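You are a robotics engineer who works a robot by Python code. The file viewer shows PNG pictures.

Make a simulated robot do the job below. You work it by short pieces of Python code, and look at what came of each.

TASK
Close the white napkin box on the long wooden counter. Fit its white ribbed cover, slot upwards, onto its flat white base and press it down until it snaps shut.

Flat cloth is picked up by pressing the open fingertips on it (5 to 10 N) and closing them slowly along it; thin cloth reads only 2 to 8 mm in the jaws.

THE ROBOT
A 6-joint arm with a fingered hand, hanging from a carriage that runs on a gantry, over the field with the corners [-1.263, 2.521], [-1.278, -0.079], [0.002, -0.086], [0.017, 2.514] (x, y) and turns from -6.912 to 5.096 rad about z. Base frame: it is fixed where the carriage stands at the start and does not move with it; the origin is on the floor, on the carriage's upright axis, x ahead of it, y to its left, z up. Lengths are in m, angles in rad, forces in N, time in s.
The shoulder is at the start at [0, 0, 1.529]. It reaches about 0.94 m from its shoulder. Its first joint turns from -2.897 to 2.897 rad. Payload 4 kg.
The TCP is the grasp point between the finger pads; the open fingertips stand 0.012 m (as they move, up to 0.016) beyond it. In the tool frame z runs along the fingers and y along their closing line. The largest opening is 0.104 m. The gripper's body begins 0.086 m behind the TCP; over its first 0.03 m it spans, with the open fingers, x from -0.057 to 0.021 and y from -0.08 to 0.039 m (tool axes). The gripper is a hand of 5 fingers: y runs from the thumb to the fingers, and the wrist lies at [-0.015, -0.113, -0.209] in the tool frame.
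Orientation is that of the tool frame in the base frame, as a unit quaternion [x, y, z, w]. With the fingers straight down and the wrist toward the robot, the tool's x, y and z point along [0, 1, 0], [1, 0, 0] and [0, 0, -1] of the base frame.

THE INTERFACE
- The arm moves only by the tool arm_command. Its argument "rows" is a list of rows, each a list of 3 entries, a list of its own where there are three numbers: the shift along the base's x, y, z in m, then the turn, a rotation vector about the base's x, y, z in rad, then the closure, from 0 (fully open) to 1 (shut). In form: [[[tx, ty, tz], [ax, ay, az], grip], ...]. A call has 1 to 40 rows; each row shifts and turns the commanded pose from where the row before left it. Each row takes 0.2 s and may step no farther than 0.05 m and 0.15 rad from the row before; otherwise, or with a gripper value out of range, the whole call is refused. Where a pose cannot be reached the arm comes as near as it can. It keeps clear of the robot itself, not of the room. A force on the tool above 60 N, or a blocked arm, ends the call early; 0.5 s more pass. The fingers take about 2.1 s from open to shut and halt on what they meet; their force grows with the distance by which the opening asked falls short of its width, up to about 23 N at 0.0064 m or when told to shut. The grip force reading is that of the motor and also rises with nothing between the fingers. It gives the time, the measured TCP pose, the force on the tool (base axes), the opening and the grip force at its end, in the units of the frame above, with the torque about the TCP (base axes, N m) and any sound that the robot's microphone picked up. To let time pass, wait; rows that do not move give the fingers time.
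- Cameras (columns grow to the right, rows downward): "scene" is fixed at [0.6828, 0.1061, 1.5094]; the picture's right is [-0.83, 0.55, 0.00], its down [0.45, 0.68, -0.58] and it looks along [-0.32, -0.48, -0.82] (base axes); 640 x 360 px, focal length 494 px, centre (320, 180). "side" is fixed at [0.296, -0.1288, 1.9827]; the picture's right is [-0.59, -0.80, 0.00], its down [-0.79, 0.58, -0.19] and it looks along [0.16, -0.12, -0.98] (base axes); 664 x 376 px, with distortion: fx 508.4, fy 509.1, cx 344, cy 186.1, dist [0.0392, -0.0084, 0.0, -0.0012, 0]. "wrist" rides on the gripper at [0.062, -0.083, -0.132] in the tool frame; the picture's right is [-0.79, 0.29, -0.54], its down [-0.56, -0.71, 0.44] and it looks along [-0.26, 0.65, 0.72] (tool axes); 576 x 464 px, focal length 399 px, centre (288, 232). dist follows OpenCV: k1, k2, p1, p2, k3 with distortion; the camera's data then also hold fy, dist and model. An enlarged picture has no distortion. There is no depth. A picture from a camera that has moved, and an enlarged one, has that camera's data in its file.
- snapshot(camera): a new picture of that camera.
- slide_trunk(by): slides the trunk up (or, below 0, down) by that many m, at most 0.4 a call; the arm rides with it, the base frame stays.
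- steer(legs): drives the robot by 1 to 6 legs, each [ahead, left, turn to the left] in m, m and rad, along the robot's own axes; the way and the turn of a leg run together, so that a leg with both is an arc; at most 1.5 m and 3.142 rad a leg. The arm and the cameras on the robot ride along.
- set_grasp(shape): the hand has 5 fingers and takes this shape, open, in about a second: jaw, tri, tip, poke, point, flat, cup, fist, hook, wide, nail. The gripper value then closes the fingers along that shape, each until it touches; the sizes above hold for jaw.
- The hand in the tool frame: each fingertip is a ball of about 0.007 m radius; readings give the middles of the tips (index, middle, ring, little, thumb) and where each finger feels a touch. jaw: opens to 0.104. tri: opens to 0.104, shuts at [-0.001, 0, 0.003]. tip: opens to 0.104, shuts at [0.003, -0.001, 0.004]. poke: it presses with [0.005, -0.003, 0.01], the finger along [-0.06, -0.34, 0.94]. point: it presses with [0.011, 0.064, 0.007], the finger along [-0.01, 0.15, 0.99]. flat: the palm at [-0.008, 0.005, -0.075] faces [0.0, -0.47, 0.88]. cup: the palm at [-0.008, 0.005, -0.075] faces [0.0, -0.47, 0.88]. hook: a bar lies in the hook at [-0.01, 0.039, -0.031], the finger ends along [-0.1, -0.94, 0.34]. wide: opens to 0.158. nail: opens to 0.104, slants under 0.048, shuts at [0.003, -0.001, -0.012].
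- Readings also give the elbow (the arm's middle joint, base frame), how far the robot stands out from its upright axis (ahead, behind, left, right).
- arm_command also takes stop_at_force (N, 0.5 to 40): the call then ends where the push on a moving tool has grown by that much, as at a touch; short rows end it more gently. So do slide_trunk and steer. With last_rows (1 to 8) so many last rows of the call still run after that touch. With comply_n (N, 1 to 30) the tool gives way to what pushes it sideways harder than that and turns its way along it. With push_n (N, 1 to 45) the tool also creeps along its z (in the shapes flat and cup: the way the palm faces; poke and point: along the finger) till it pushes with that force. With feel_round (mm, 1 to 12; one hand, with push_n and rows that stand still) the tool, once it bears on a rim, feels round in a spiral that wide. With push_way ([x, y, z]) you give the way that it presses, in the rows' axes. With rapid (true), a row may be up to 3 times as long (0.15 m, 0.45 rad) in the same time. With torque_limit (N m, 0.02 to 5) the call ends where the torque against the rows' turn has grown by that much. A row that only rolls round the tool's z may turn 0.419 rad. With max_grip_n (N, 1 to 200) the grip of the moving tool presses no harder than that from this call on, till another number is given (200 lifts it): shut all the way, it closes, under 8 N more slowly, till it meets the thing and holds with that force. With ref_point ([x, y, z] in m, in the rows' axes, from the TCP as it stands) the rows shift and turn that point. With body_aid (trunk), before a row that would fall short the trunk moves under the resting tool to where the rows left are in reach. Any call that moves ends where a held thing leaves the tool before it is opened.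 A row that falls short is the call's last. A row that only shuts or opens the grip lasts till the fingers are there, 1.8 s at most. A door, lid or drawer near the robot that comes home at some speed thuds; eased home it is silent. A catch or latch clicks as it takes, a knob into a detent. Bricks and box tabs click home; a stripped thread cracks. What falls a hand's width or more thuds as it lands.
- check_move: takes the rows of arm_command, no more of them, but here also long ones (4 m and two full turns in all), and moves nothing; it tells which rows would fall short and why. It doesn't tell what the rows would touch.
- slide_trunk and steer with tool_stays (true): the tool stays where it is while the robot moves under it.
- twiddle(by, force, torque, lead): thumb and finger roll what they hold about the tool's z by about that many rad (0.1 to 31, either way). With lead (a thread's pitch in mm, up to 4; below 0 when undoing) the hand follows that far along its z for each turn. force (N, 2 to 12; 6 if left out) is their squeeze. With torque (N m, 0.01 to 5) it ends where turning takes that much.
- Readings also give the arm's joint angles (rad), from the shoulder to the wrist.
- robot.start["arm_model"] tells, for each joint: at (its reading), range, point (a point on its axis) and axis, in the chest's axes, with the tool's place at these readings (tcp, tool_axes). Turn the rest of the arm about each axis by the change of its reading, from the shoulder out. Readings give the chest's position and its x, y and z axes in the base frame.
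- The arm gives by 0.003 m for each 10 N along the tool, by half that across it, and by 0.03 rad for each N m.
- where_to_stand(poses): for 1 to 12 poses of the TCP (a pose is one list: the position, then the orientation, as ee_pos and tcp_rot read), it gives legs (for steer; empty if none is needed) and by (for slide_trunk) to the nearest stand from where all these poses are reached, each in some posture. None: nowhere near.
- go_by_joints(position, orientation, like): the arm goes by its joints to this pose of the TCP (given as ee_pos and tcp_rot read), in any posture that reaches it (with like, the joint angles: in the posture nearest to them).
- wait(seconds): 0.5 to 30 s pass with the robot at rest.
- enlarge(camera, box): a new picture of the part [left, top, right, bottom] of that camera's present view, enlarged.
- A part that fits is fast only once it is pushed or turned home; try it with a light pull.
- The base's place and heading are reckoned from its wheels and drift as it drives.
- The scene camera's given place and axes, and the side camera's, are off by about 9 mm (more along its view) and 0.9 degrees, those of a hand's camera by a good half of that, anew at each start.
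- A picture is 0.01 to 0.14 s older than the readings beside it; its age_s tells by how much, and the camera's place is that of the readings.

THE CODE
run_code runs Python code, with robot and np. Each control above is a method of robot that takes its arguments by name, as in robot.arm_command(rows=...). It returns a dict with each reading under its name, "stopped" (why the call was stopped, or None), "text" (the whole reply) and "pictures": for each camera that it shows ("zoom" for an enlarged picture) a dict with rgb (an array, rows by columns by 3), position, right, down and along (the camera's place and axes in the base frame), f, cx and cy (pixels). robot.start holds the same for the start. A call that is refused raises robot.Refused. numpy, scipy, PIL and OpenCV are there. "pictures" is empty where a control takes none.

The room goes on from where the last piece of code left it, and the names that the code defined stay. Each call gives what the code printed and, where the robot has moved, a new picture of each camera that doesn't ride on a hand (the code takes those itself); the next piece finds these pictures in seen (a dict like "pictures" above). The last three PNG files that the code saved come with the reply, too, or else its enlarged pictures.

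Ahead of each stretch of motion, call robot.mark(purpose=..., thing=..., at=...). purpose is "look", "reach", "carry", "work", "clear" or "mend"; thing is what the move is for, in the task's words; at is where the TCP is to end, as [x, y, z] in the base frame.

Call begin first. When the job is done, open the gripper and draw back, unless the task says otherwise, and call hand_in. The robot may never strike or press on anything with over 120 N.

Request:
begin()

```text
The code runs in /workdir/runs/start0.
time_s: 0.0
ee_pos: [0.3182, -0.2511, 0.9691]
tcp_rot: [0.707, 0.707, 0.0, 0.0]
ft_force: [-0.2, -0.5, -0.3]
moment: [0.0, -0.01, 0.01]
grip_width: 0.1036
gripper_force: 0.0
shape: jaw
fingertips: [[0.011, 0.0581, 0.0031], [-0.0098, 0.0594, 0.0037], [-0.0304, 0.0588, 0.0008], [-0.0548, 0.0541, -0.0183], [0.0, -0.0588, 0.0012]]
joint angles: [1.15, 0.086, 0.0, 1.707, -1.456, -0.986, 0.374]
elbow: [0.0275, -0.0638, 1.1578]
trunk travel left (down, up): [-0.479, 0.119]
robot x, y, heading: [0.0014, -0.0009, 0.001]
stands out: [0.394, 0.094, 0.094, 0.345]
chest position: [-0.0007, 0.0009, 1.5294]
chest axes: [[1.0, 0.0, 0.0], [0.0, 1.0, 0.0], [0.0, 0.0, 1.0]]
at 0 s; pictures: scene, side
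```

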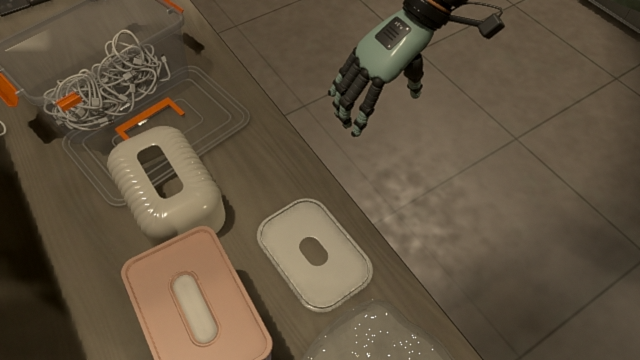

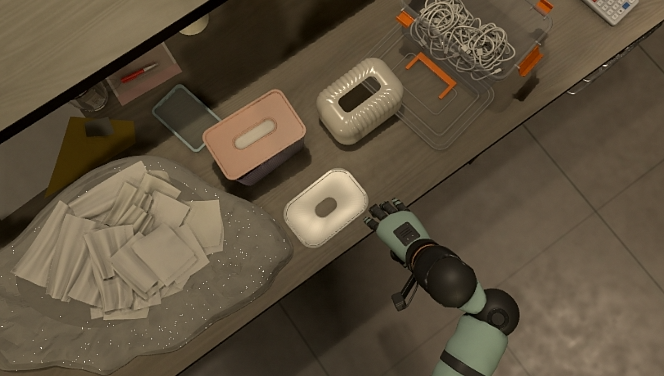

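```python
from PIL import Image
import cv2
print(robot.start.keys())
print(robot.start['arm_model'])
for k,v in robot.start['pictures'].items():
    print(k,{a:b for a,b in v.items() if a!='rgb'})
Z={}
Z['sc_c']=robot.enlarge(camera='scene',box=[90,110,250,260])['pictures']['zoom']
Z['sc_b']=robot.enlarge(camera='scene',box=[240,180,390,325])['pictures']['zoom']
Z['si']=robot.enlarge(camera='side',box=[260,40,440,260])['pictures']['zoom']
for k,v in Z.items():
    print(k,v['rgb'].shape,{a:b for a,b in v.items() if a!='rgb'})
```

```text
dict_keys(['stopped', 'text', 'time_s', 'ee_pos', 'tcp_rot', 'ft_force', 'moment', 'grip_width', 'gripper_force', 'shape', 'fingertips', 'joint angles', 'elbow', 'trunk travel left (down, up)', 'robot x, y, heading', 'stands out', 'chest position', 'chest axes', 'pictures', 'arm_model'])
{'at': [1.14982, 0.08587, 0.0, 1.7078, -1.45578, -0.98524, 0.37315], 'range': [[-2.86234, 2.86234], [-1.15192, 2.16421], [0.0, 0.0], [0.03491, 2.56563], [-1.46608, 1.46608], [-2.00713, 2.00713], [-3.00197, 3.00197]], 'point': [[0.0, 0.0, 0.1028], [0.0, 0.0, 0.0], [0.004, -0.0088, -0.1123], [0.0285, -0.0635, -0.3713], [0.1299, -0.29, -0.3535], [0.2043, -0.2663, -0.3515], [0.2464, -0.2663, -0.4075]], 'axis': [[0.0, 0.0, -1.0], [-0.9127, -0.4087, 0.0], [0.0, 0.0, 0.0], [-0.9127, -0.4087, 0.0], [0.0903, -0.2017, -0.9753], [0.2912, -0.9311, 0.2195], [0.6016, -0.0002, -0.7988]], 'slides': [False, False, False, False, False, False, False], 'tcp': [0.3177, -0.2513, -0.5608], 'tool_axes': [[0.0, 1.0, -0.0002], [1.0, 0.0, -0.0003], [-0.0003, -0.0002, -1.0]]}
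scene {'position': array([0.6828, 0.1061, 1.5094]), 'right': array([-0.833 ,  0.5533,  0.    ]), 'down': array([ 0.4523,  0.6809, -0.5759]), 'along': array([-0.3187, -0.4797, -0.8175]), 'f': 494.5, 'cx': 320.0, 'cy': 180.0, 'age_s': 0.101}
wrist {'position': array([ 0.235 , -0.1885,  1.0995]), 'right': array([ 0.2889, -0.7883,  0.5432]), 'down': array([-0.7061, -0.5586, -0.4353]), 'along': array([ 0.6466, -0.2577, -0.718 ]), 'f': 399.2, 'cx': 288.0, 'cy': 232.0, 'age_s': 0.089}
side {'position': array([ 0.296 , -0.1288,  1.9827]), 'right': array([-0.5943, -0.8043,  0.    ]), 'down': array([-0.7889,  0.5829, -0.1944]), 'along': array([ 0.1563, -0.1155, -0.9809]), 'f': 508.4, 'cx': 344.0, 'cy': 186.1, 'fy': 509.1, 'dist': array([ 0.0392, -0.0084,  0.    , -0.0012,  0.    ]), 'model': 'radial', 'age_s': 0.084}
sc_c (360, 640, 3) {'position': array([0.6828, 0.1061, 1.5094]), 'right': array([-0.833 ,  0.5533,  0.    ]), 'down': array([ 0.4523,  0.6809, -0.5759]), 'along': array([-0.3187, -0.4797, -0.8175]), 'f': 1186.9, 'cx': 680.0, 'cy': 168.0, 'age_s': 0.101}
sc_b (360, 640, 3) {'position': array([0.6828, 0.1061, 1.5094]), 'right': array([-0.833 ,  0.5533,  0.    ]), 'down': array([ 0.4523,  0.6809, -0.5759]), 'along': array([-0.3187, -0.4797, -0.8175]), 'f': 1227.8, 'cx': 332.4, 'cy': 0.0, 'age_s': 0.101}
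si (377, 664, 3) {'position': array([ 0.296 , -0.1288,  1.9827]), 'right': array([-0.5943, -0.8043,  0.    ]), 'down': array([-0.7889,  0.5829, -0.1944]), 'along': array([ 0.1563, -0.1155, -0.9809]), 'f': 873.7, 'cx': 321.5, 'cy': 249.9, 'age_s': 0.084}
at 0 s; pictures: 002_zoom.png, 003_zoom.png, 004_zoom.png
```

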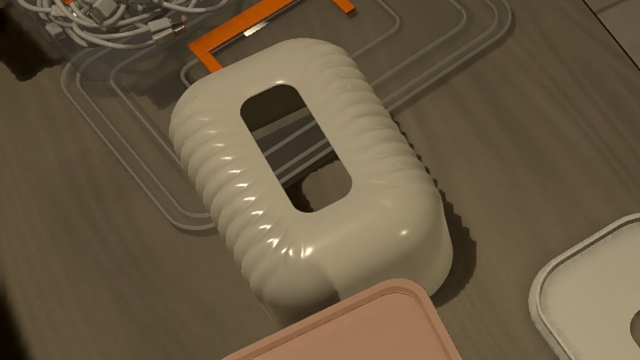

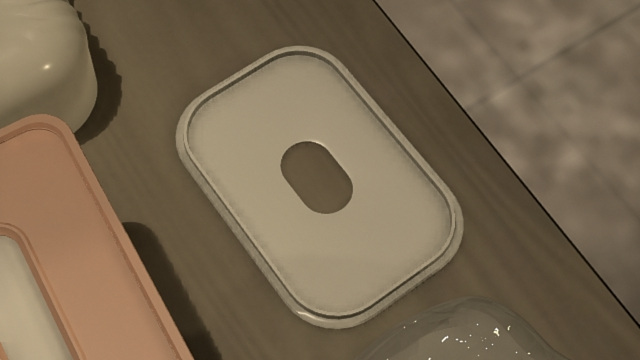

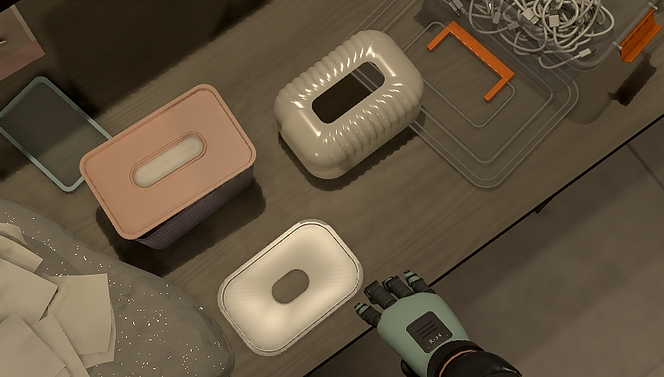

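```python
Z['si_c']=robot.enlarge(camera='side',box=[305,50,416,150])['pictures']['zoom']
Z['si_b']=robot.enlarge(camera='side',box=[270,160,381,255])['pictures']['zoom']
W0=robot.snapshot(camera='wrist')['pictures']['wrist']
for k in ['si_c','si_b']:
    v=Z[k];print(k,v['rgb'].shape,{a:b for a,b in v.items() if a!='rgb'})
def sv(p,name,s=1):
    im=p['rgb'] if isinstance(p,dict) else p
    im=cv2.resize(np.ascontiguousarray(im),None,fx=s,fy=s,interpolation=cv2.INTER_CUBIC)
    Image.fromarray(im).save(name)
sv(Z['si_c'],'a.png',2);sv(Z['si_b'],'b.png',2);sv(W0,'c.png',2)
```

```text
si_c (377, 664, 3) {'position': array([ 0.296 , -0.1288,  1.9827]), 'right': array([-0.5943, -0.8043,  0.    ]), 'down': array([-0.7889,  0.5829, -0.1944]), 'along': array([ 0.1563, -0.1155, -0.9809]), 'f': 1925.0, 'cx': 269.4, 'cy': 513.1, 'age_s': 0.084}
si_b (377, 664, 3) {'position': array([ 0.296 , -0.1288,  1.9827]), 'right': array([-0.5943, -0.8043,  0.    ]), 'down': array([-0.7889,  0.5829, -0.1944]), 'along': array([ 0.1563, -0.1155, -0.9809]), 'f': 2019.4, 'cx': 405.1, 'cy': 103.6, 'age_s': 0.084}
at 0 s; pictures: a.png, b.png, c.png
```

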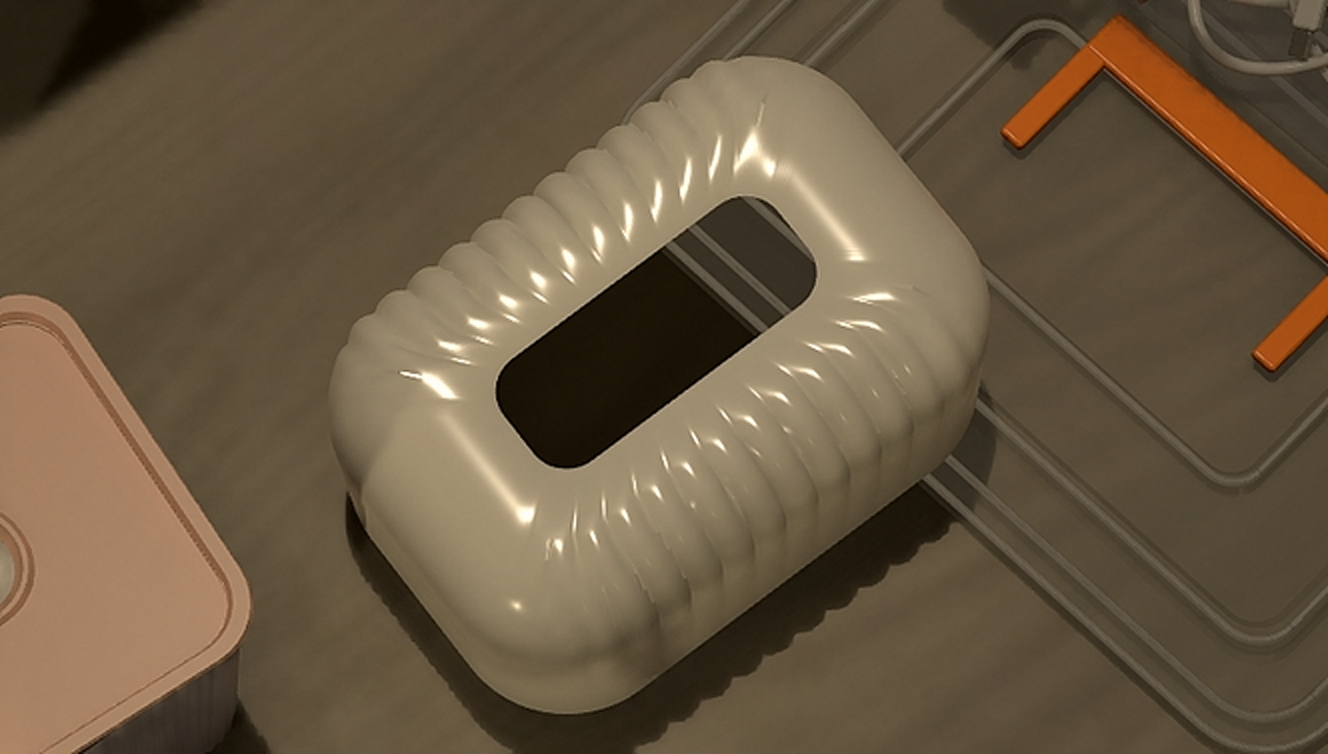

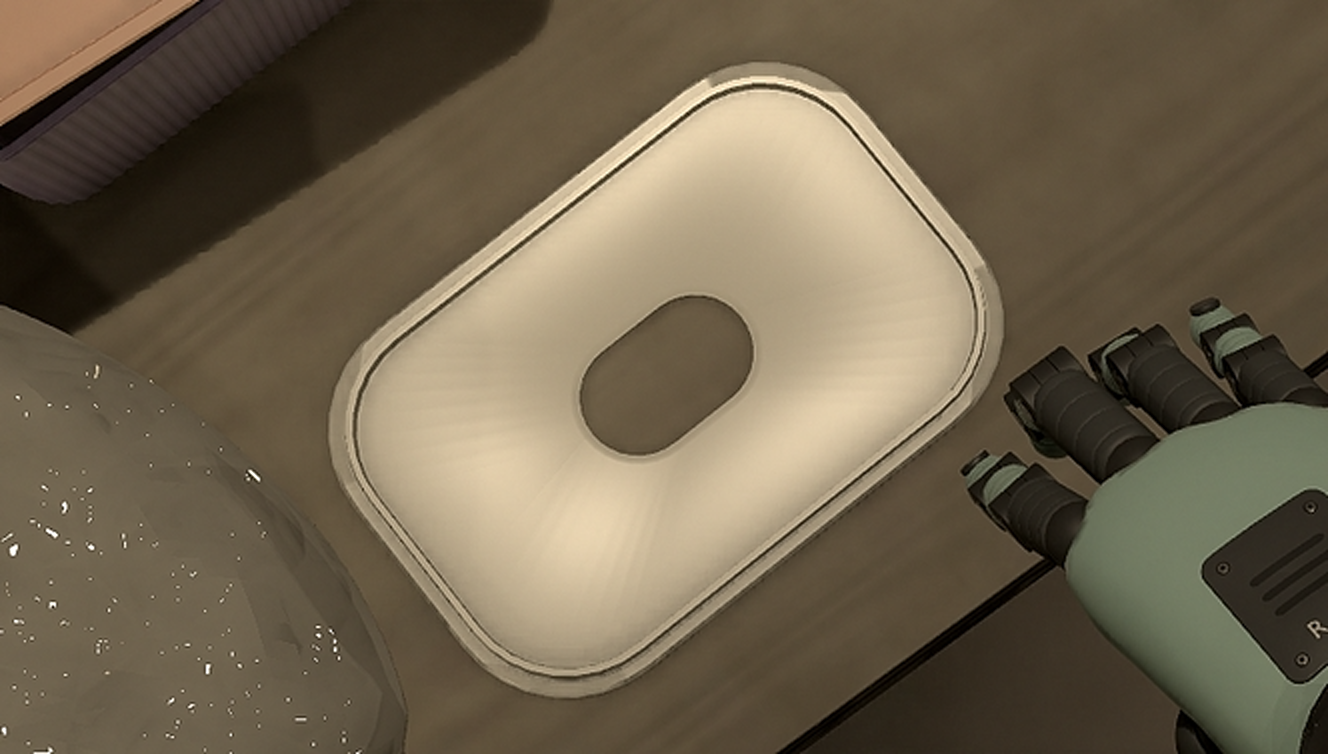

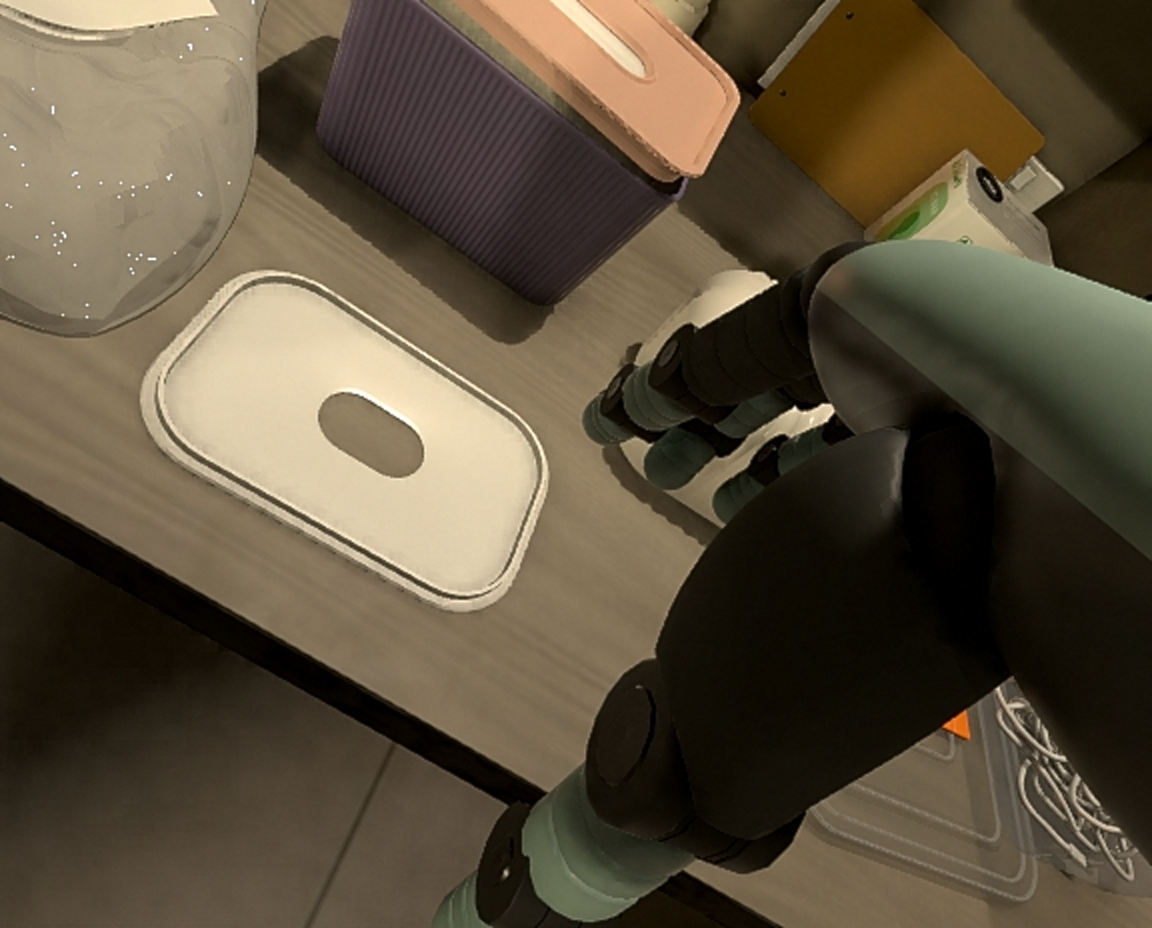

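```python
def ray(p,u,v):
    x=(u-p['cx'])/p['f']; y=(v-p['cy'])/p.get('fy',p['f'])
    if 'dist' in p:
        K=np.array([[p['f'],0,p['cx']],[0,p['fy'],p['cy']],[0,0,1]])
        x,y=cv2.undistortPoints(np.array([[[u,v]]],float),K,np.array(p['dist']))[0,0]
    d=x*p['right']+y*p['down']+p['along']
    return np.array(p['position']),d/np.linalg.norm(d)
def tri(obs):
    A=np.zeros((3,3));b=np.zeros(3);R=[]
    for p,u,v in obs:
        o,d=ray(p,u,v);M=np.eye(3)-np.outer(d,d);A+=M;b+=M@o;R.append((o,M))
    X=np.linalg.solve(A,b)
    return X.round(4),[round(float(np.linalg.norm(M@(X-o))),4) for o,M in R]
def onz(p,u,v,z):
    o,d=ray(p,u,v);return o+d*(z-o[2])/d[2]
def proj(p,X):
    X=np.atleast_2d(X)-p['position']
    z=X@p['along']
    return np.stack([p['cx']+p['f']*(X@p['right'])/z,p['cy']+p['f']*(X@p['down'])/z],1)
hb=[(Z['si_b'],333.5,187.5),(Z['sc_b'],317,177),(W0,185.5,217)]
print(tri(hb),tri(hb[:2]),tri(hb[1:]),tri([hb[0],hb[2]]))
print(tri([(Z['si_c'],328,166),(Z['sc_c'],296,148)]))
Z['sc_c2']=robot.enlarge(camera='scene',box=[100,120,235,245])['pictures']['zoom']
sv(Z['sc_c2'],'a.png',2);sv(Z['sc_b'],'b.png',2)
```

```text
(array([ 0.4773, -0.2079,  0.7629]), [0.0034, 0.0087, 0.006]) (array([ 0.4781, -0.2105,  0.7644]), [0.0059, 0.0059]) (array([ 0.4792, -0.2088,  0.7623]), [0.0073, 0.0073]) (array([ 0.4741, -0.2042,  0.764 ]), [0.002, 0.002])
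(array([ 0.6327, -0.4218,  0.8668]), [0.0065, 0.0065])
at 0 s; pictures: a.png, b.png
```

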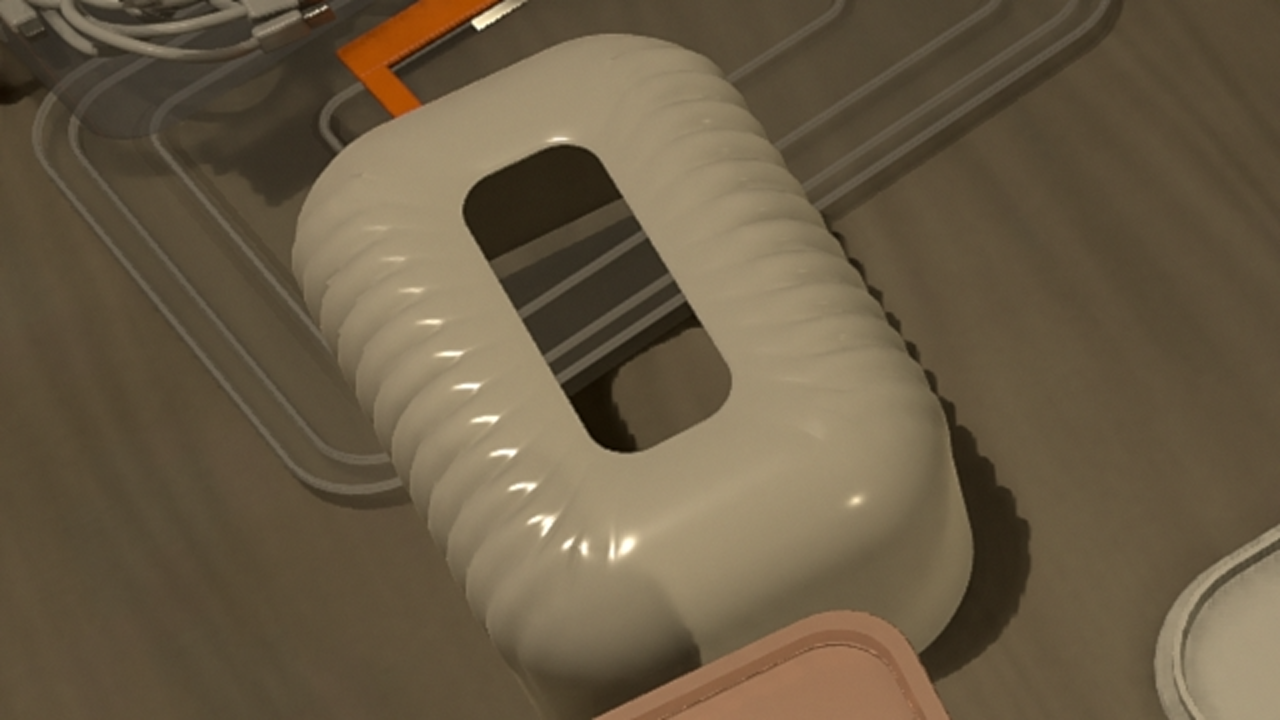

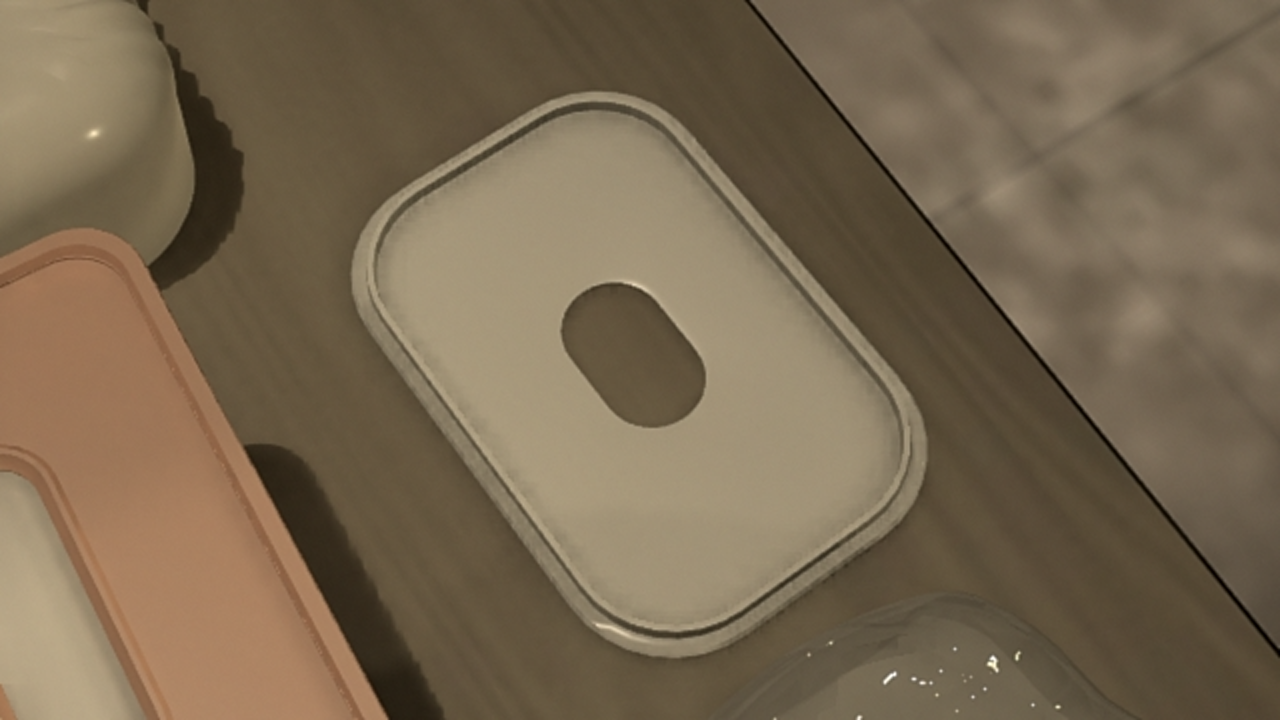

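```python
def ortho(p,c,z,half=0.13,res=0.0004):
    n=int(2*half/res)
    i=np.arange(n)
    # image up = +x, image left=+y
    X=c[0]+half-(i+0.5)*res; Y=c[1]+half-(i+0.5)*res
    XX,YY=np.meshgrid(X,Y,indexing='ij')
    P=np.stack([XX,YY,np.full_like(XX,z)],-1).reshape(-1,3)
    uv=proj(p,P).reshape(n,n,2).astype(np.float32)
    im=cv2.remap(np.ascontiguousarray(p['rgb']),uv[...,0]-0.5,uv[...,1]-0.5,cv2.INTER_CUBIC)
    for k in np.arange(-10,11)*0.05:
        for ax in (0,1):
            g=np.round(c[ax]/0.05)*0.05+k
            q=int((c[ax]+half-g)/res)
            if 0<=q<n:
                if ax==0: im[q,::4]=(0,255,255); cv2.putText(im,'x%.2f'%g,(2,q-2),0,0.4,(255,255,0),1)
                else: im[::4,q]=(0,255,255); cv2.putText(im,'y%.2f'%g,(q+2,12),0,0.4,(255,255,0),1)
    return im
cb=[0.477,-0.207]
sv(np.hstack([ortho(p,cb,0.763) for p in (Z['si_b'],Z['sc_b'],W0)]),'a.png')
cc=[0.633,-0.422]
sv(np.hstack([ortho(p,cc,0.867) for p in (Z['si_c'],Z['sc_c2'])]),'b.png')
sv(np.hstack([ortho(p,cc,0.765,half=0.16,res=0.0005) for p in (Z['si_c'],Z['sc_c'],W0)]),'c.png')
```

```text
at 0 s; pictures: a.png, b.png, c.png
```

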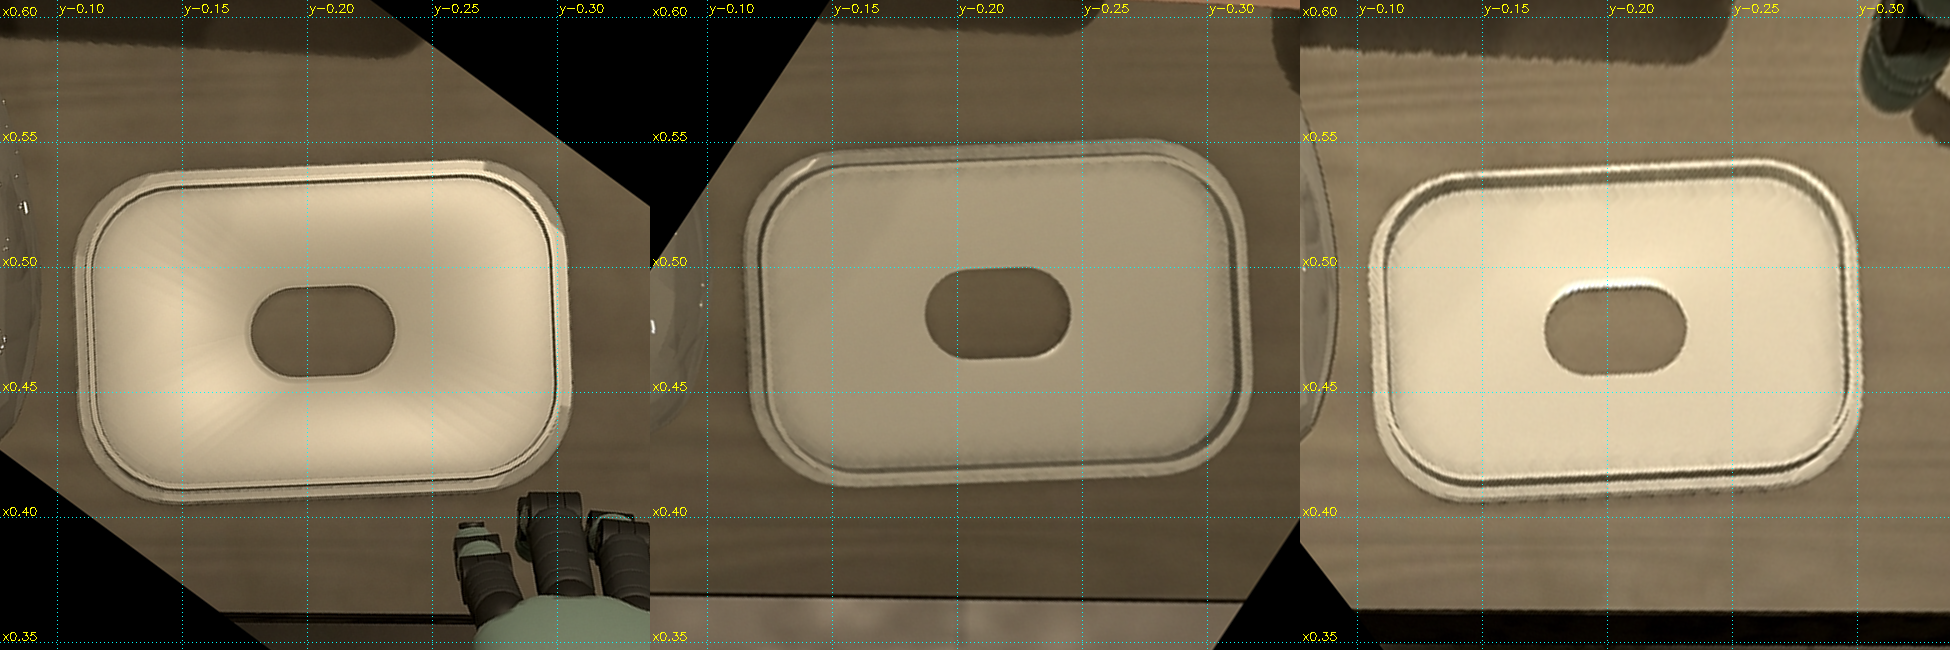

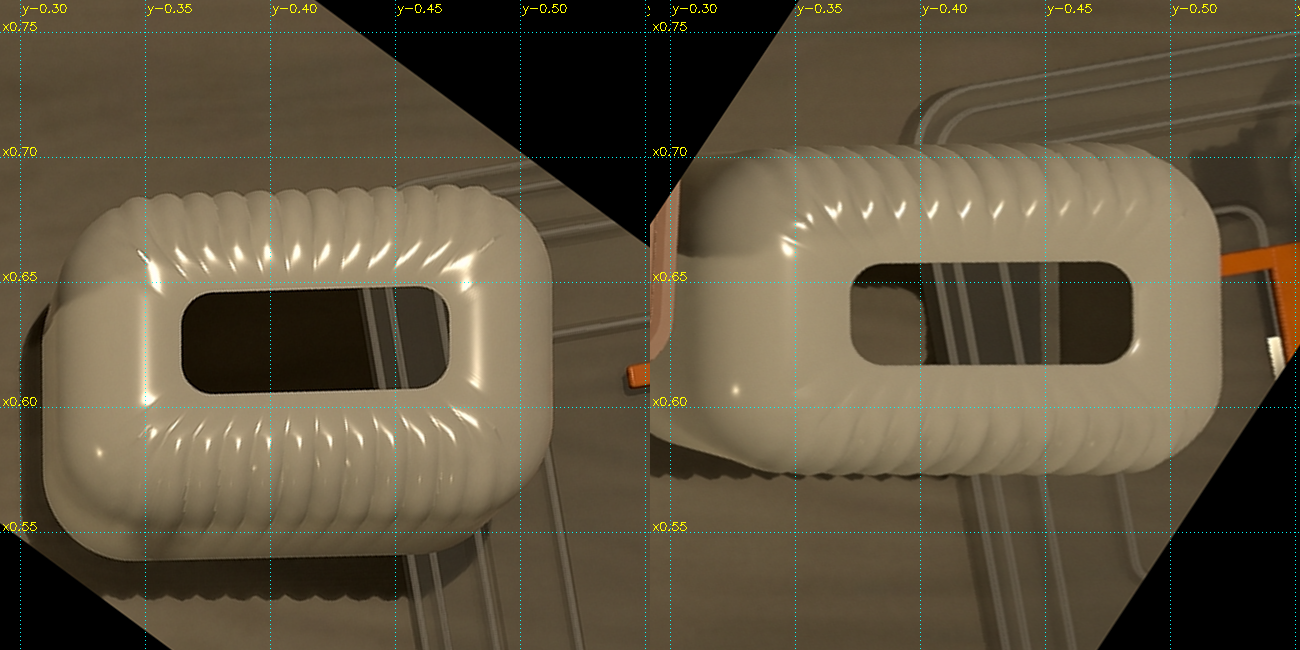

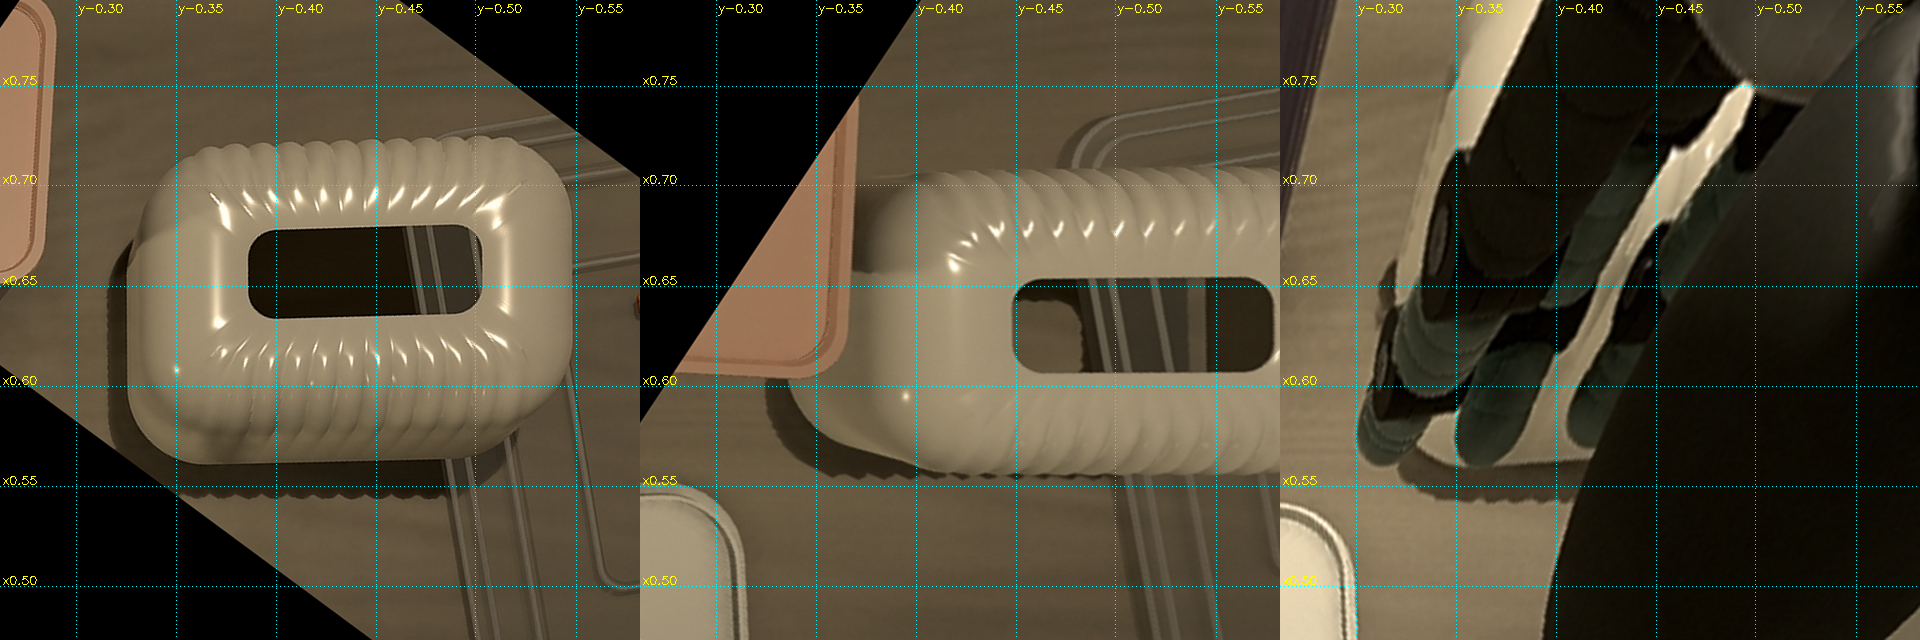

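```python
from scipy.spatial.transform import Rotation as Rot
from scipy.optimize import least_squares
from scipy.ndimage import map_coordinates, gaussian_filter
def rr(a,b,r,n=120):
    # rounded rect, half sizes a (x), b (y); points+normals, evenly spaced
    P=[];N=[]
    segs=[]
    for k,(sx,sy) in enumerate([(1,1),(-1,1),(-1,-1),(1,-1)]):
        for t in np.linspace(k*np.pi/2,(k+1)*np.pi/2,30):
            P.append([sx*(a-r)+r*np.cos(t),sy*(b-r)+r*np.sin(t)]);N.append([np.cos(t),np.sin(t)])
    P=np.array(P+[P[0]]);N=np.array(N+[N[0]])
    s=np.r_[0,np.cumsum(np.linalg.norm(np.diff(P,axis=0),axis=1)+1e-9)]
    q=np.linspace(0,s[-1],n,endpoint=False)
    return np.stack([np.interp(q,s,P[:,i]) for i in (0,1)],1),np.stack([np.interp(q,s,N[:,i]) for i in (0,1)],1)
def sdf(P,a,b,r):
    q=np.abs(P)-[a-r,b-r]
    return np.linalg.norm(np.maximum(q,0),axis=1)+np.minimum(q.max(1),0)-r
def edges(p,c,R,abr,sign,rng=0.004,n=120,mask=None,thr=4):
    # sign=+1: brighter outside
    P,N=rr(*abr,n);g=gaussian_filter(p['rgb'].astype(float).mean(2),0.7)
    t=np.linspace(-rng,rng,81);out=[]
    for a,m in zip(P,N):
        if mask is not None and not mask(a,m): continue
        L=np.c_[a+t[:,None]*m,np.zeros(len(t))]@R.T+c
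        uv=proj(p,L)
        if uv.min()<2 or uv[:,0].max()>g.shape[1]-2 or uv[:,1].max()>g.shape[0]-2: continue
        v=map_coordinates(g,[uv[:,1]-0.5,uv[:,0]-0.5],order=3,prefilter=False)
        d=sign*np.gradient(v)/np.linalg.norm(uv[1]-uv[0])
        k=d.argmax()
        if 2<k<78 and d[k]>thr: out.append(uv[k])
    return np.array(out)
def Rz(a): return Rot.from_rotvec([0,0,a]).as_matrix()
def draw(p,pts=[],curves=[],s=2):
    im=cv2.resize(np.ascontiguousarray(p['rgb']),None,fx=s,fy=s,interpolation=cv2.INTER_CUBIC)
    for C in curves:
        cv2.polylines(im,[np.round(proj(p,C)*s*16-8).astype(np.int32)],True,(0,255,255),1,cv2.LINE_AA,4)
    for E in pts:
        for u,v in E: cv2.circle(im,(int(u*s),int(v*s)),1,(255,0,0),-1)
    return im
E={}
E['slot_si']=edges(Z['si_c'],np.array([0.6265,-0.418,0.867]),Rz(0.028),(0.0205,0.0535,0.012),1,rng=0.003)
E['slot_sc']=edges(Z['sc_c2'],np.array([0.6372,-0.4285,0.867]),Rz(0.005),(0.0205,0.0565,0.012),1,rng=0.003,thr=2)
E['hole_si']=edges(Z['si_b'],np.array([0.4745,-0.206,0.763]),Rz(0.037),(0.018,0.029,0.018),1,rng=0.002,n=50,thr=2)
E['hole_sc']=edges(Z['sc_b'],np.array([0.4815,-0.216,0.763]),Rz(0.037),(0.018,0.029,0.018),1,rng=0.002,n=50,thr=2)
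E['hole_w']=edges(W0,np.array([0.4745,-0.2035,0.763]),Rz(0.04),(0.018,0.029,0.018),1,rng=0.002,n=50)
E['out_si']=edges(Z['si_b'],np.array([0.474,-0.2062,0.763]),Rz(0.037),(0.0665,0.0985,0.036),-1,rng=0.0025,thr=2)
E['out_sc']=edges(Z['sc_b'],np.array([0.482,-0.2163,0.763]),Rz(0.037),(0.0672,0.1008,0.036),-1,rng=0.0025,thr=2)
E['out_w']=edges(W0,np.array([0.475,-0.2035,0.763]),Rz(0.04),(0.0655,0.098,0.036),-1,rng=0.003)
sv(np.vstack([draw(Z['si_c'],[E['slot_si']])[:,:1280],draw(Z['sc_c2'],[E['slot_sc']])]),'a.png')
sv(np.vstack([draw(Z['si_b'],[E['hole_si'],E['out_si']])[:,:1280],draw(Z['sc_b'],[E['hole_sc'],E['out_sc']])]),'b.png')
sv(draw(W0,[E['hole_w'],E['out_w']],s=3)[300:1000,100:1000],'c.png')
R0=np.array([[0,1,0],[1,0,0],[0,0,-1.]])
def pose(p,R): return list(map(float,p))+list(map(float,Rot.from_matrix(R).as_quat()))
Rg=Rot.from_rotvec([-0.08,0,0]).as_matrix()@R0
r=robot.where_to_stand(poses=[pose([0.63,-0.42,0.93],Rg),pose([0.63,-0.42,0.82],Rg),pose([0.475,-0.205,0.81],R0),pose([0.475,-0.205,0.95],R0)])
print(r['text'])
r=robot.check_move(rows=[[[0.31,-0.17,-0.04],[-0.08,0,0],0],[[0,0,-0.11],[0,0,0],0],[[0,0,0.06],[0,0,0],0],[[-0.155,0.215,-0.02],[0.08,0,0.03],0],[[0,0,-0.05],[0,0,0],0]])
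print(r['text'])
```

```text
legs: None
by: None
would fall short: row 1, 2, 3, 4 (row 1: the arm is stretched; short by 0.086 m and 0.017 rad; another posture of the arm reaches the last pose; with body_aid the robot looks for a place from which the rows are in reach)
fingertips at the last pose, as now bent (base frame): [[0.53, -0.194, 0.805], [0.532, -0.215, 0.804], [0.532, -0.236, 0.808], [0.529, -0.26, 0.826], [0.413, -0.208, 0.806]]
at 0 s; pictures: scene, side, a.png, b.png, c.png
```

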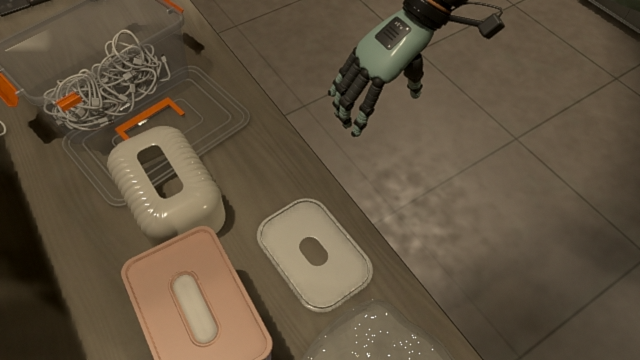

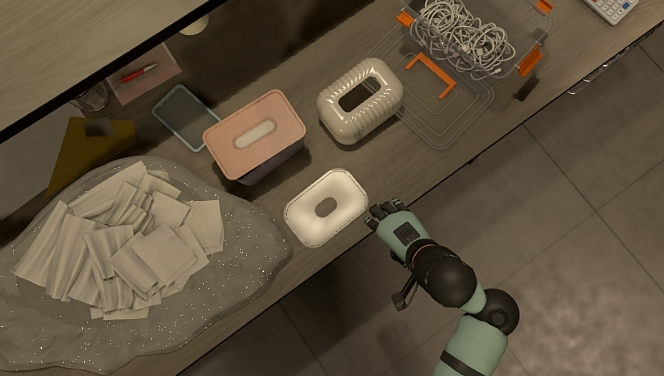

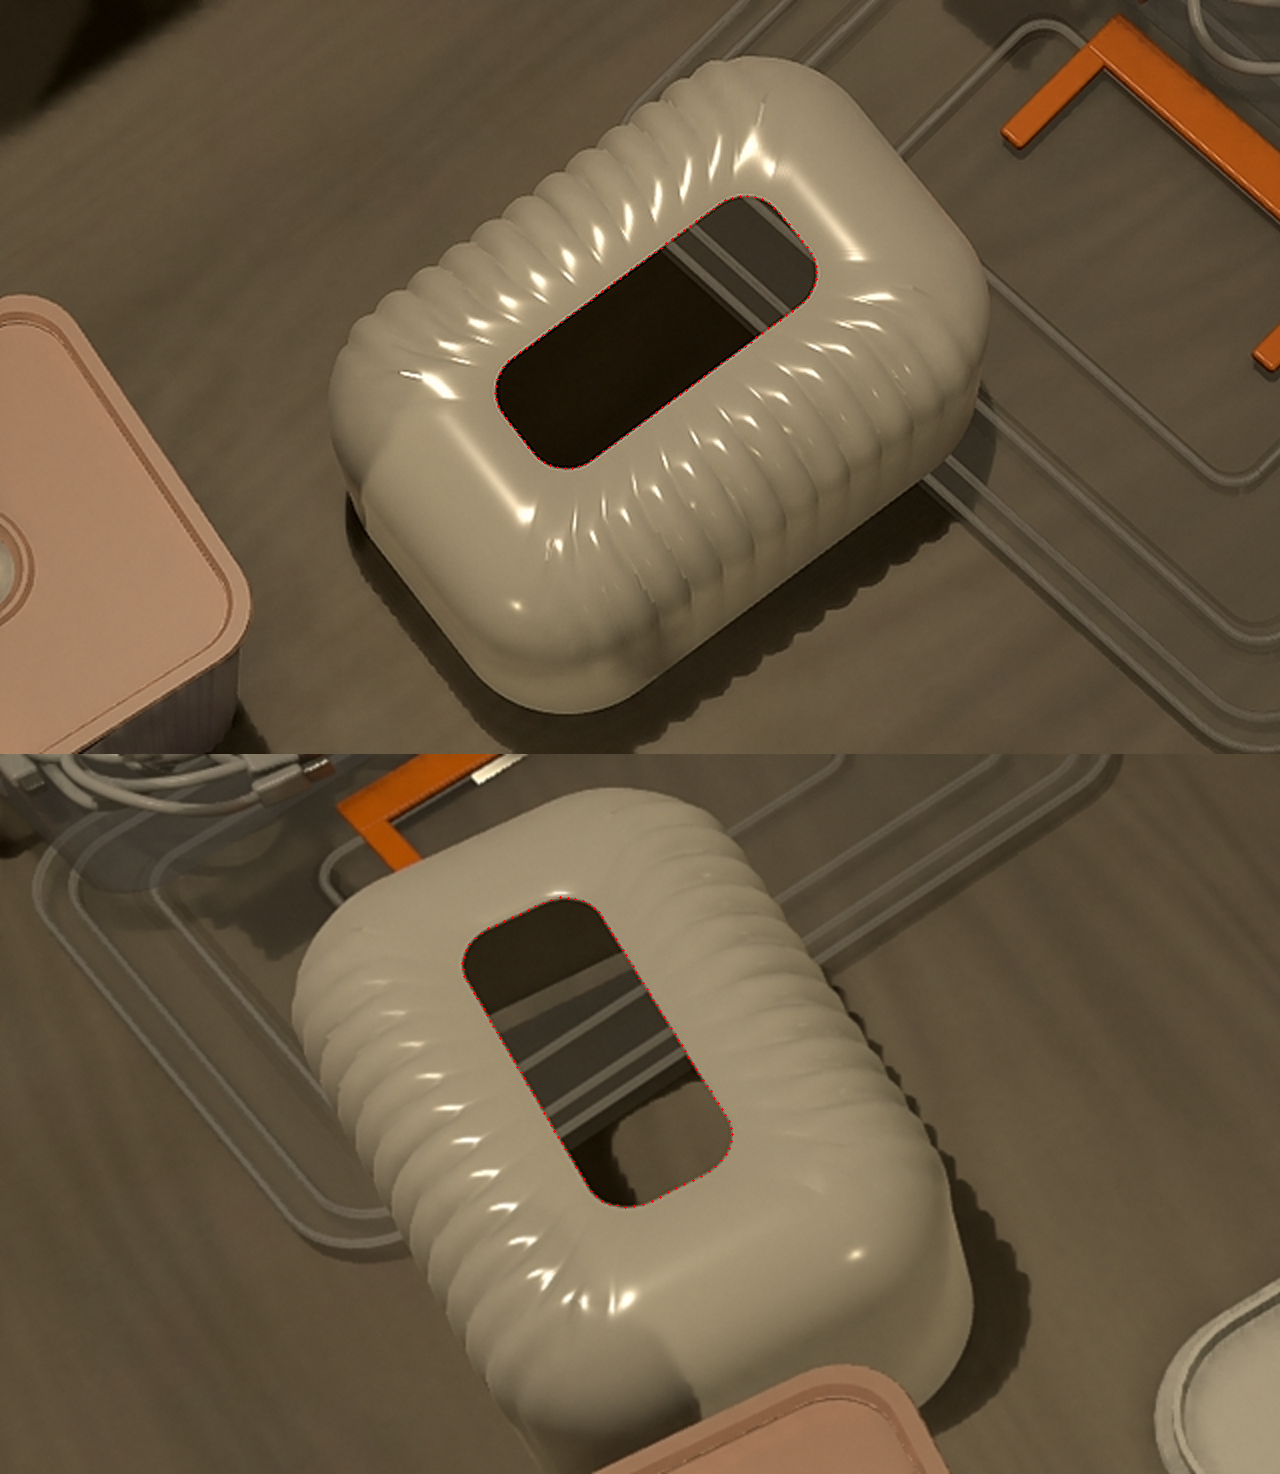

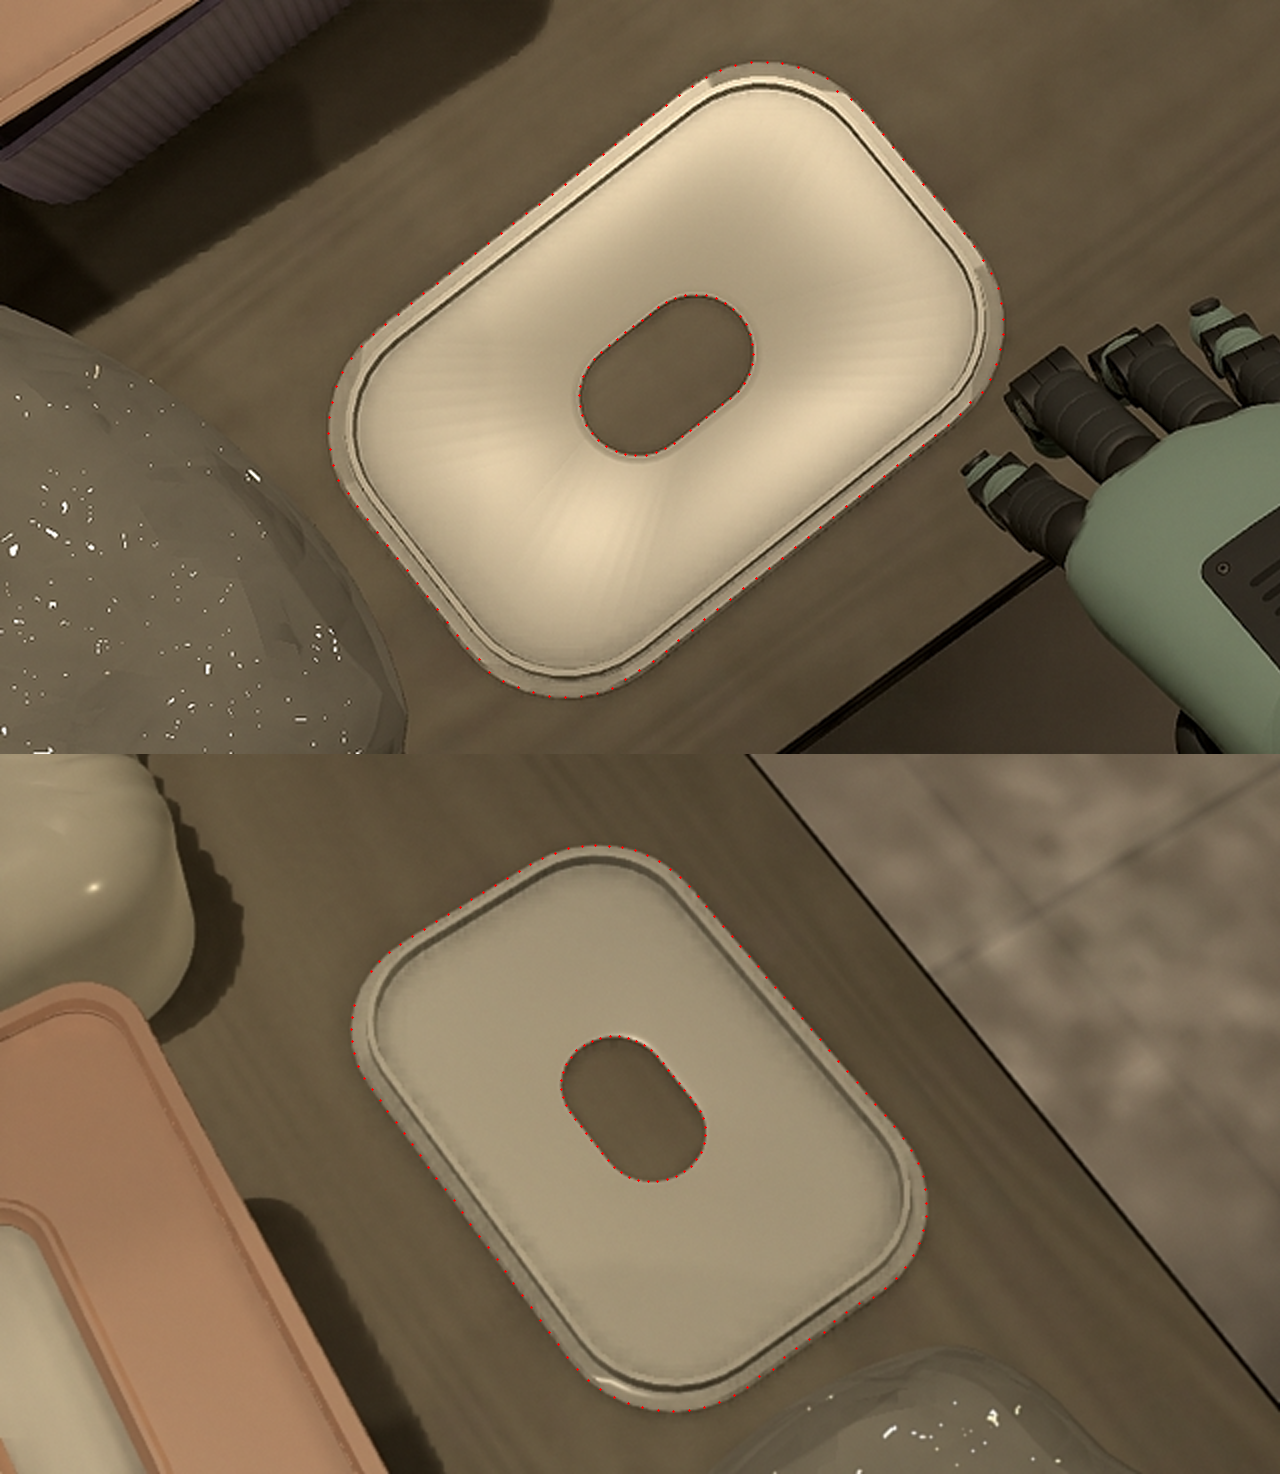

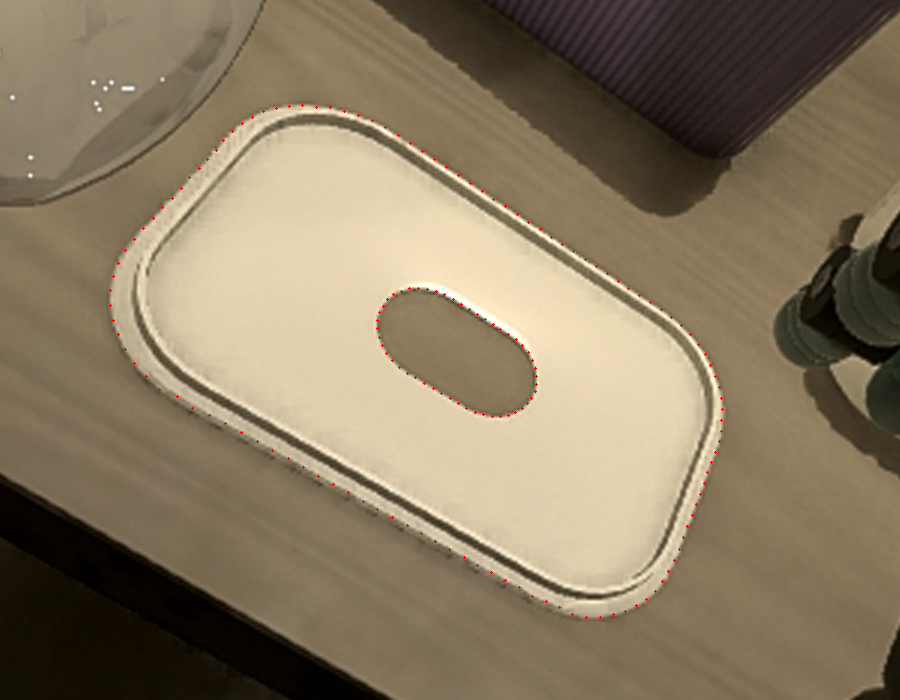

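```python
AM=robot.start['arm_model']
q0=np.array(AM['at']);PT=np.array(AM['point']);AX=np.array(AM['axis']);RG=np.array(AM['range'])
TA=np.array(AM['tool_axes']).T
J=[0,1,3,4,5,6]
def fk(q,pts=False):
    R=np.eye(3);t=np.zeros(3);P=[]
    for i,j in enumerate(J):
        P.append(R@PT[j]+t)
        Rj=Rot.from_rotvec(AX[j]/np.linalg.norm(AX[j])*(q[i]-q0[j])).as_matrix()
        t=t+R@(PT[j]-Rj@PT[j]);R=R@Rj
    if pts: return np.array(P)
    return R@np.array(AM['tcp'])+t,R@TA
lo=RG[J,0];hi=RG[J,1]
def ik(p,R,chest,qi,head=0):
    H=Rz(head).T
    pc=H@(np.array(p)-chest);Rc=H@R
    def f(q):
        a,B=fk(q);return np.r_[a-pc,0.2*Rot.from_matrix(B@Rc.T).as_rotvec()]
    s=least_squares(f,np.clip(qi,lo+1e-4,hi-1e-4),bounds=(lo,hi),max_nfev=60)
    return s.x,np.linalg.norm(s.fun)
rng=np.random.default_rng(0)
def allik(p,R,chest,n=12):
    out=[]
    for k in range(n):
        q,e=ik(p,R,chest,q0[J] if k==0 else rng.uniform(lo,hi))
        if not any(np.abs(q-o[0]).max()<0.05 for o in out): out.append((q.round(2),round(e,4)))
    return sorted(out,key=lambda o:o[1])
ch=np.array([-0.0007,0.0009,1.5294])
for dz in (0,-0.15,-0.3,-0.45):
    for lean in (0,0.2):
        R=Rot.from_rotvec([-0.08,0,0]).as_matrix()@Rot.from_rotvec([0,-lean,0]).as_matrix()@R0
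        print(dz,lean,ik([0.63,-0.42,0.825],R,ch+[0,0,dz],q0[J]))
print(allik([0.63,-0.42,0.825],Rg,ch+[0,0,-0.3])[:4])
print(allik([0.475,-0.205,0.81],R0,ch+[0,0,-0.3])[:4])
```

```text
0 0 (array([ 0.65943212,  0.78765468,  0.21295529, -0.19510534, -0.23864228,
       -0.51650566]), np.float64(0.11251900806809076))
0 0.2 (array([ 0.68826629,  0.75901973,  0.21369364, -0.26037924, -0.11596993,
       -0.50269873]), np.float64(0.1102605819440677))
-0.15 0 (array([ 0.69893135,  0.97437159,  0.20360123, -0.32174282, -0.484665  ,
       -0.44713471]), np.float64(0.03981961141746335))
-0.15 0.2 (array([ 0.74898382,  0.93349033,  0.20348107, -0.43403546, -0.3125586 ,
       -0.43440103]), np.float64(0.0336253252010773))
-0.3 0 (array([ 0.7422373 ,  1.16210012,  0.27234464, -0.54723988, -0.80736502,
       -0.24963059]), np.float64(2.8340225395677645e-09))
-0.3 0.2 (array([ 0.80449   ,  0.96869806,  0.59630076, -0.73032956, -0.71778518,
       -0.11192498]), np.float64(9.322759340712932e-14))
-0.45 0 (array([ 0.77592756,  1.26774527,  0.53878186, -0.93871185, -1.0860558 ,
        0.1840775 ]), np.float64(3.7420537289309615e-09))
-0.45 0.2 (array([ 0.82997934,  1.11265126,  0.80545068, -1.06387051, -0.9386723 ,
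        0.30096433]), np.float64(9.892320512044653e-10))
[(array([ 0.74,  1.16,  0.27, -0.55, -0.81, -0.25]), np.float64(0.0)), (array([-2.33, -1.15,  0.03,  0.6 ,  0.3 ,  2.74]), np.float64(0.0786)), (array([-2.3 , -1.15,  0.03,  0.69,  0.33, -3.  ]), np.float64(0.1325)), (array([ 0.66,  1.04,  0.81,  1.47, -2.01,  3.  ]), np.float64(0.2705))]
[(array([ 0.36,  0.43,  1.77,  1.47, -1.78, -1.76]), np.float64(0.0026)), (array([ 0.72,  0.37,  1.78, -1.47, -1.17,  0.89]), np.float64(0.0239)), (array([ 2.86, -1.15,  1.56, -1.47, -0.75, -1.77]), np.float64(0.2182)), (array([ 0.56,  1.13,  0.26,  1.47, -2.01,  3.  ]), np.float64(0.2714))]
at 0 s; pictures: none, as the robot has not moved
```

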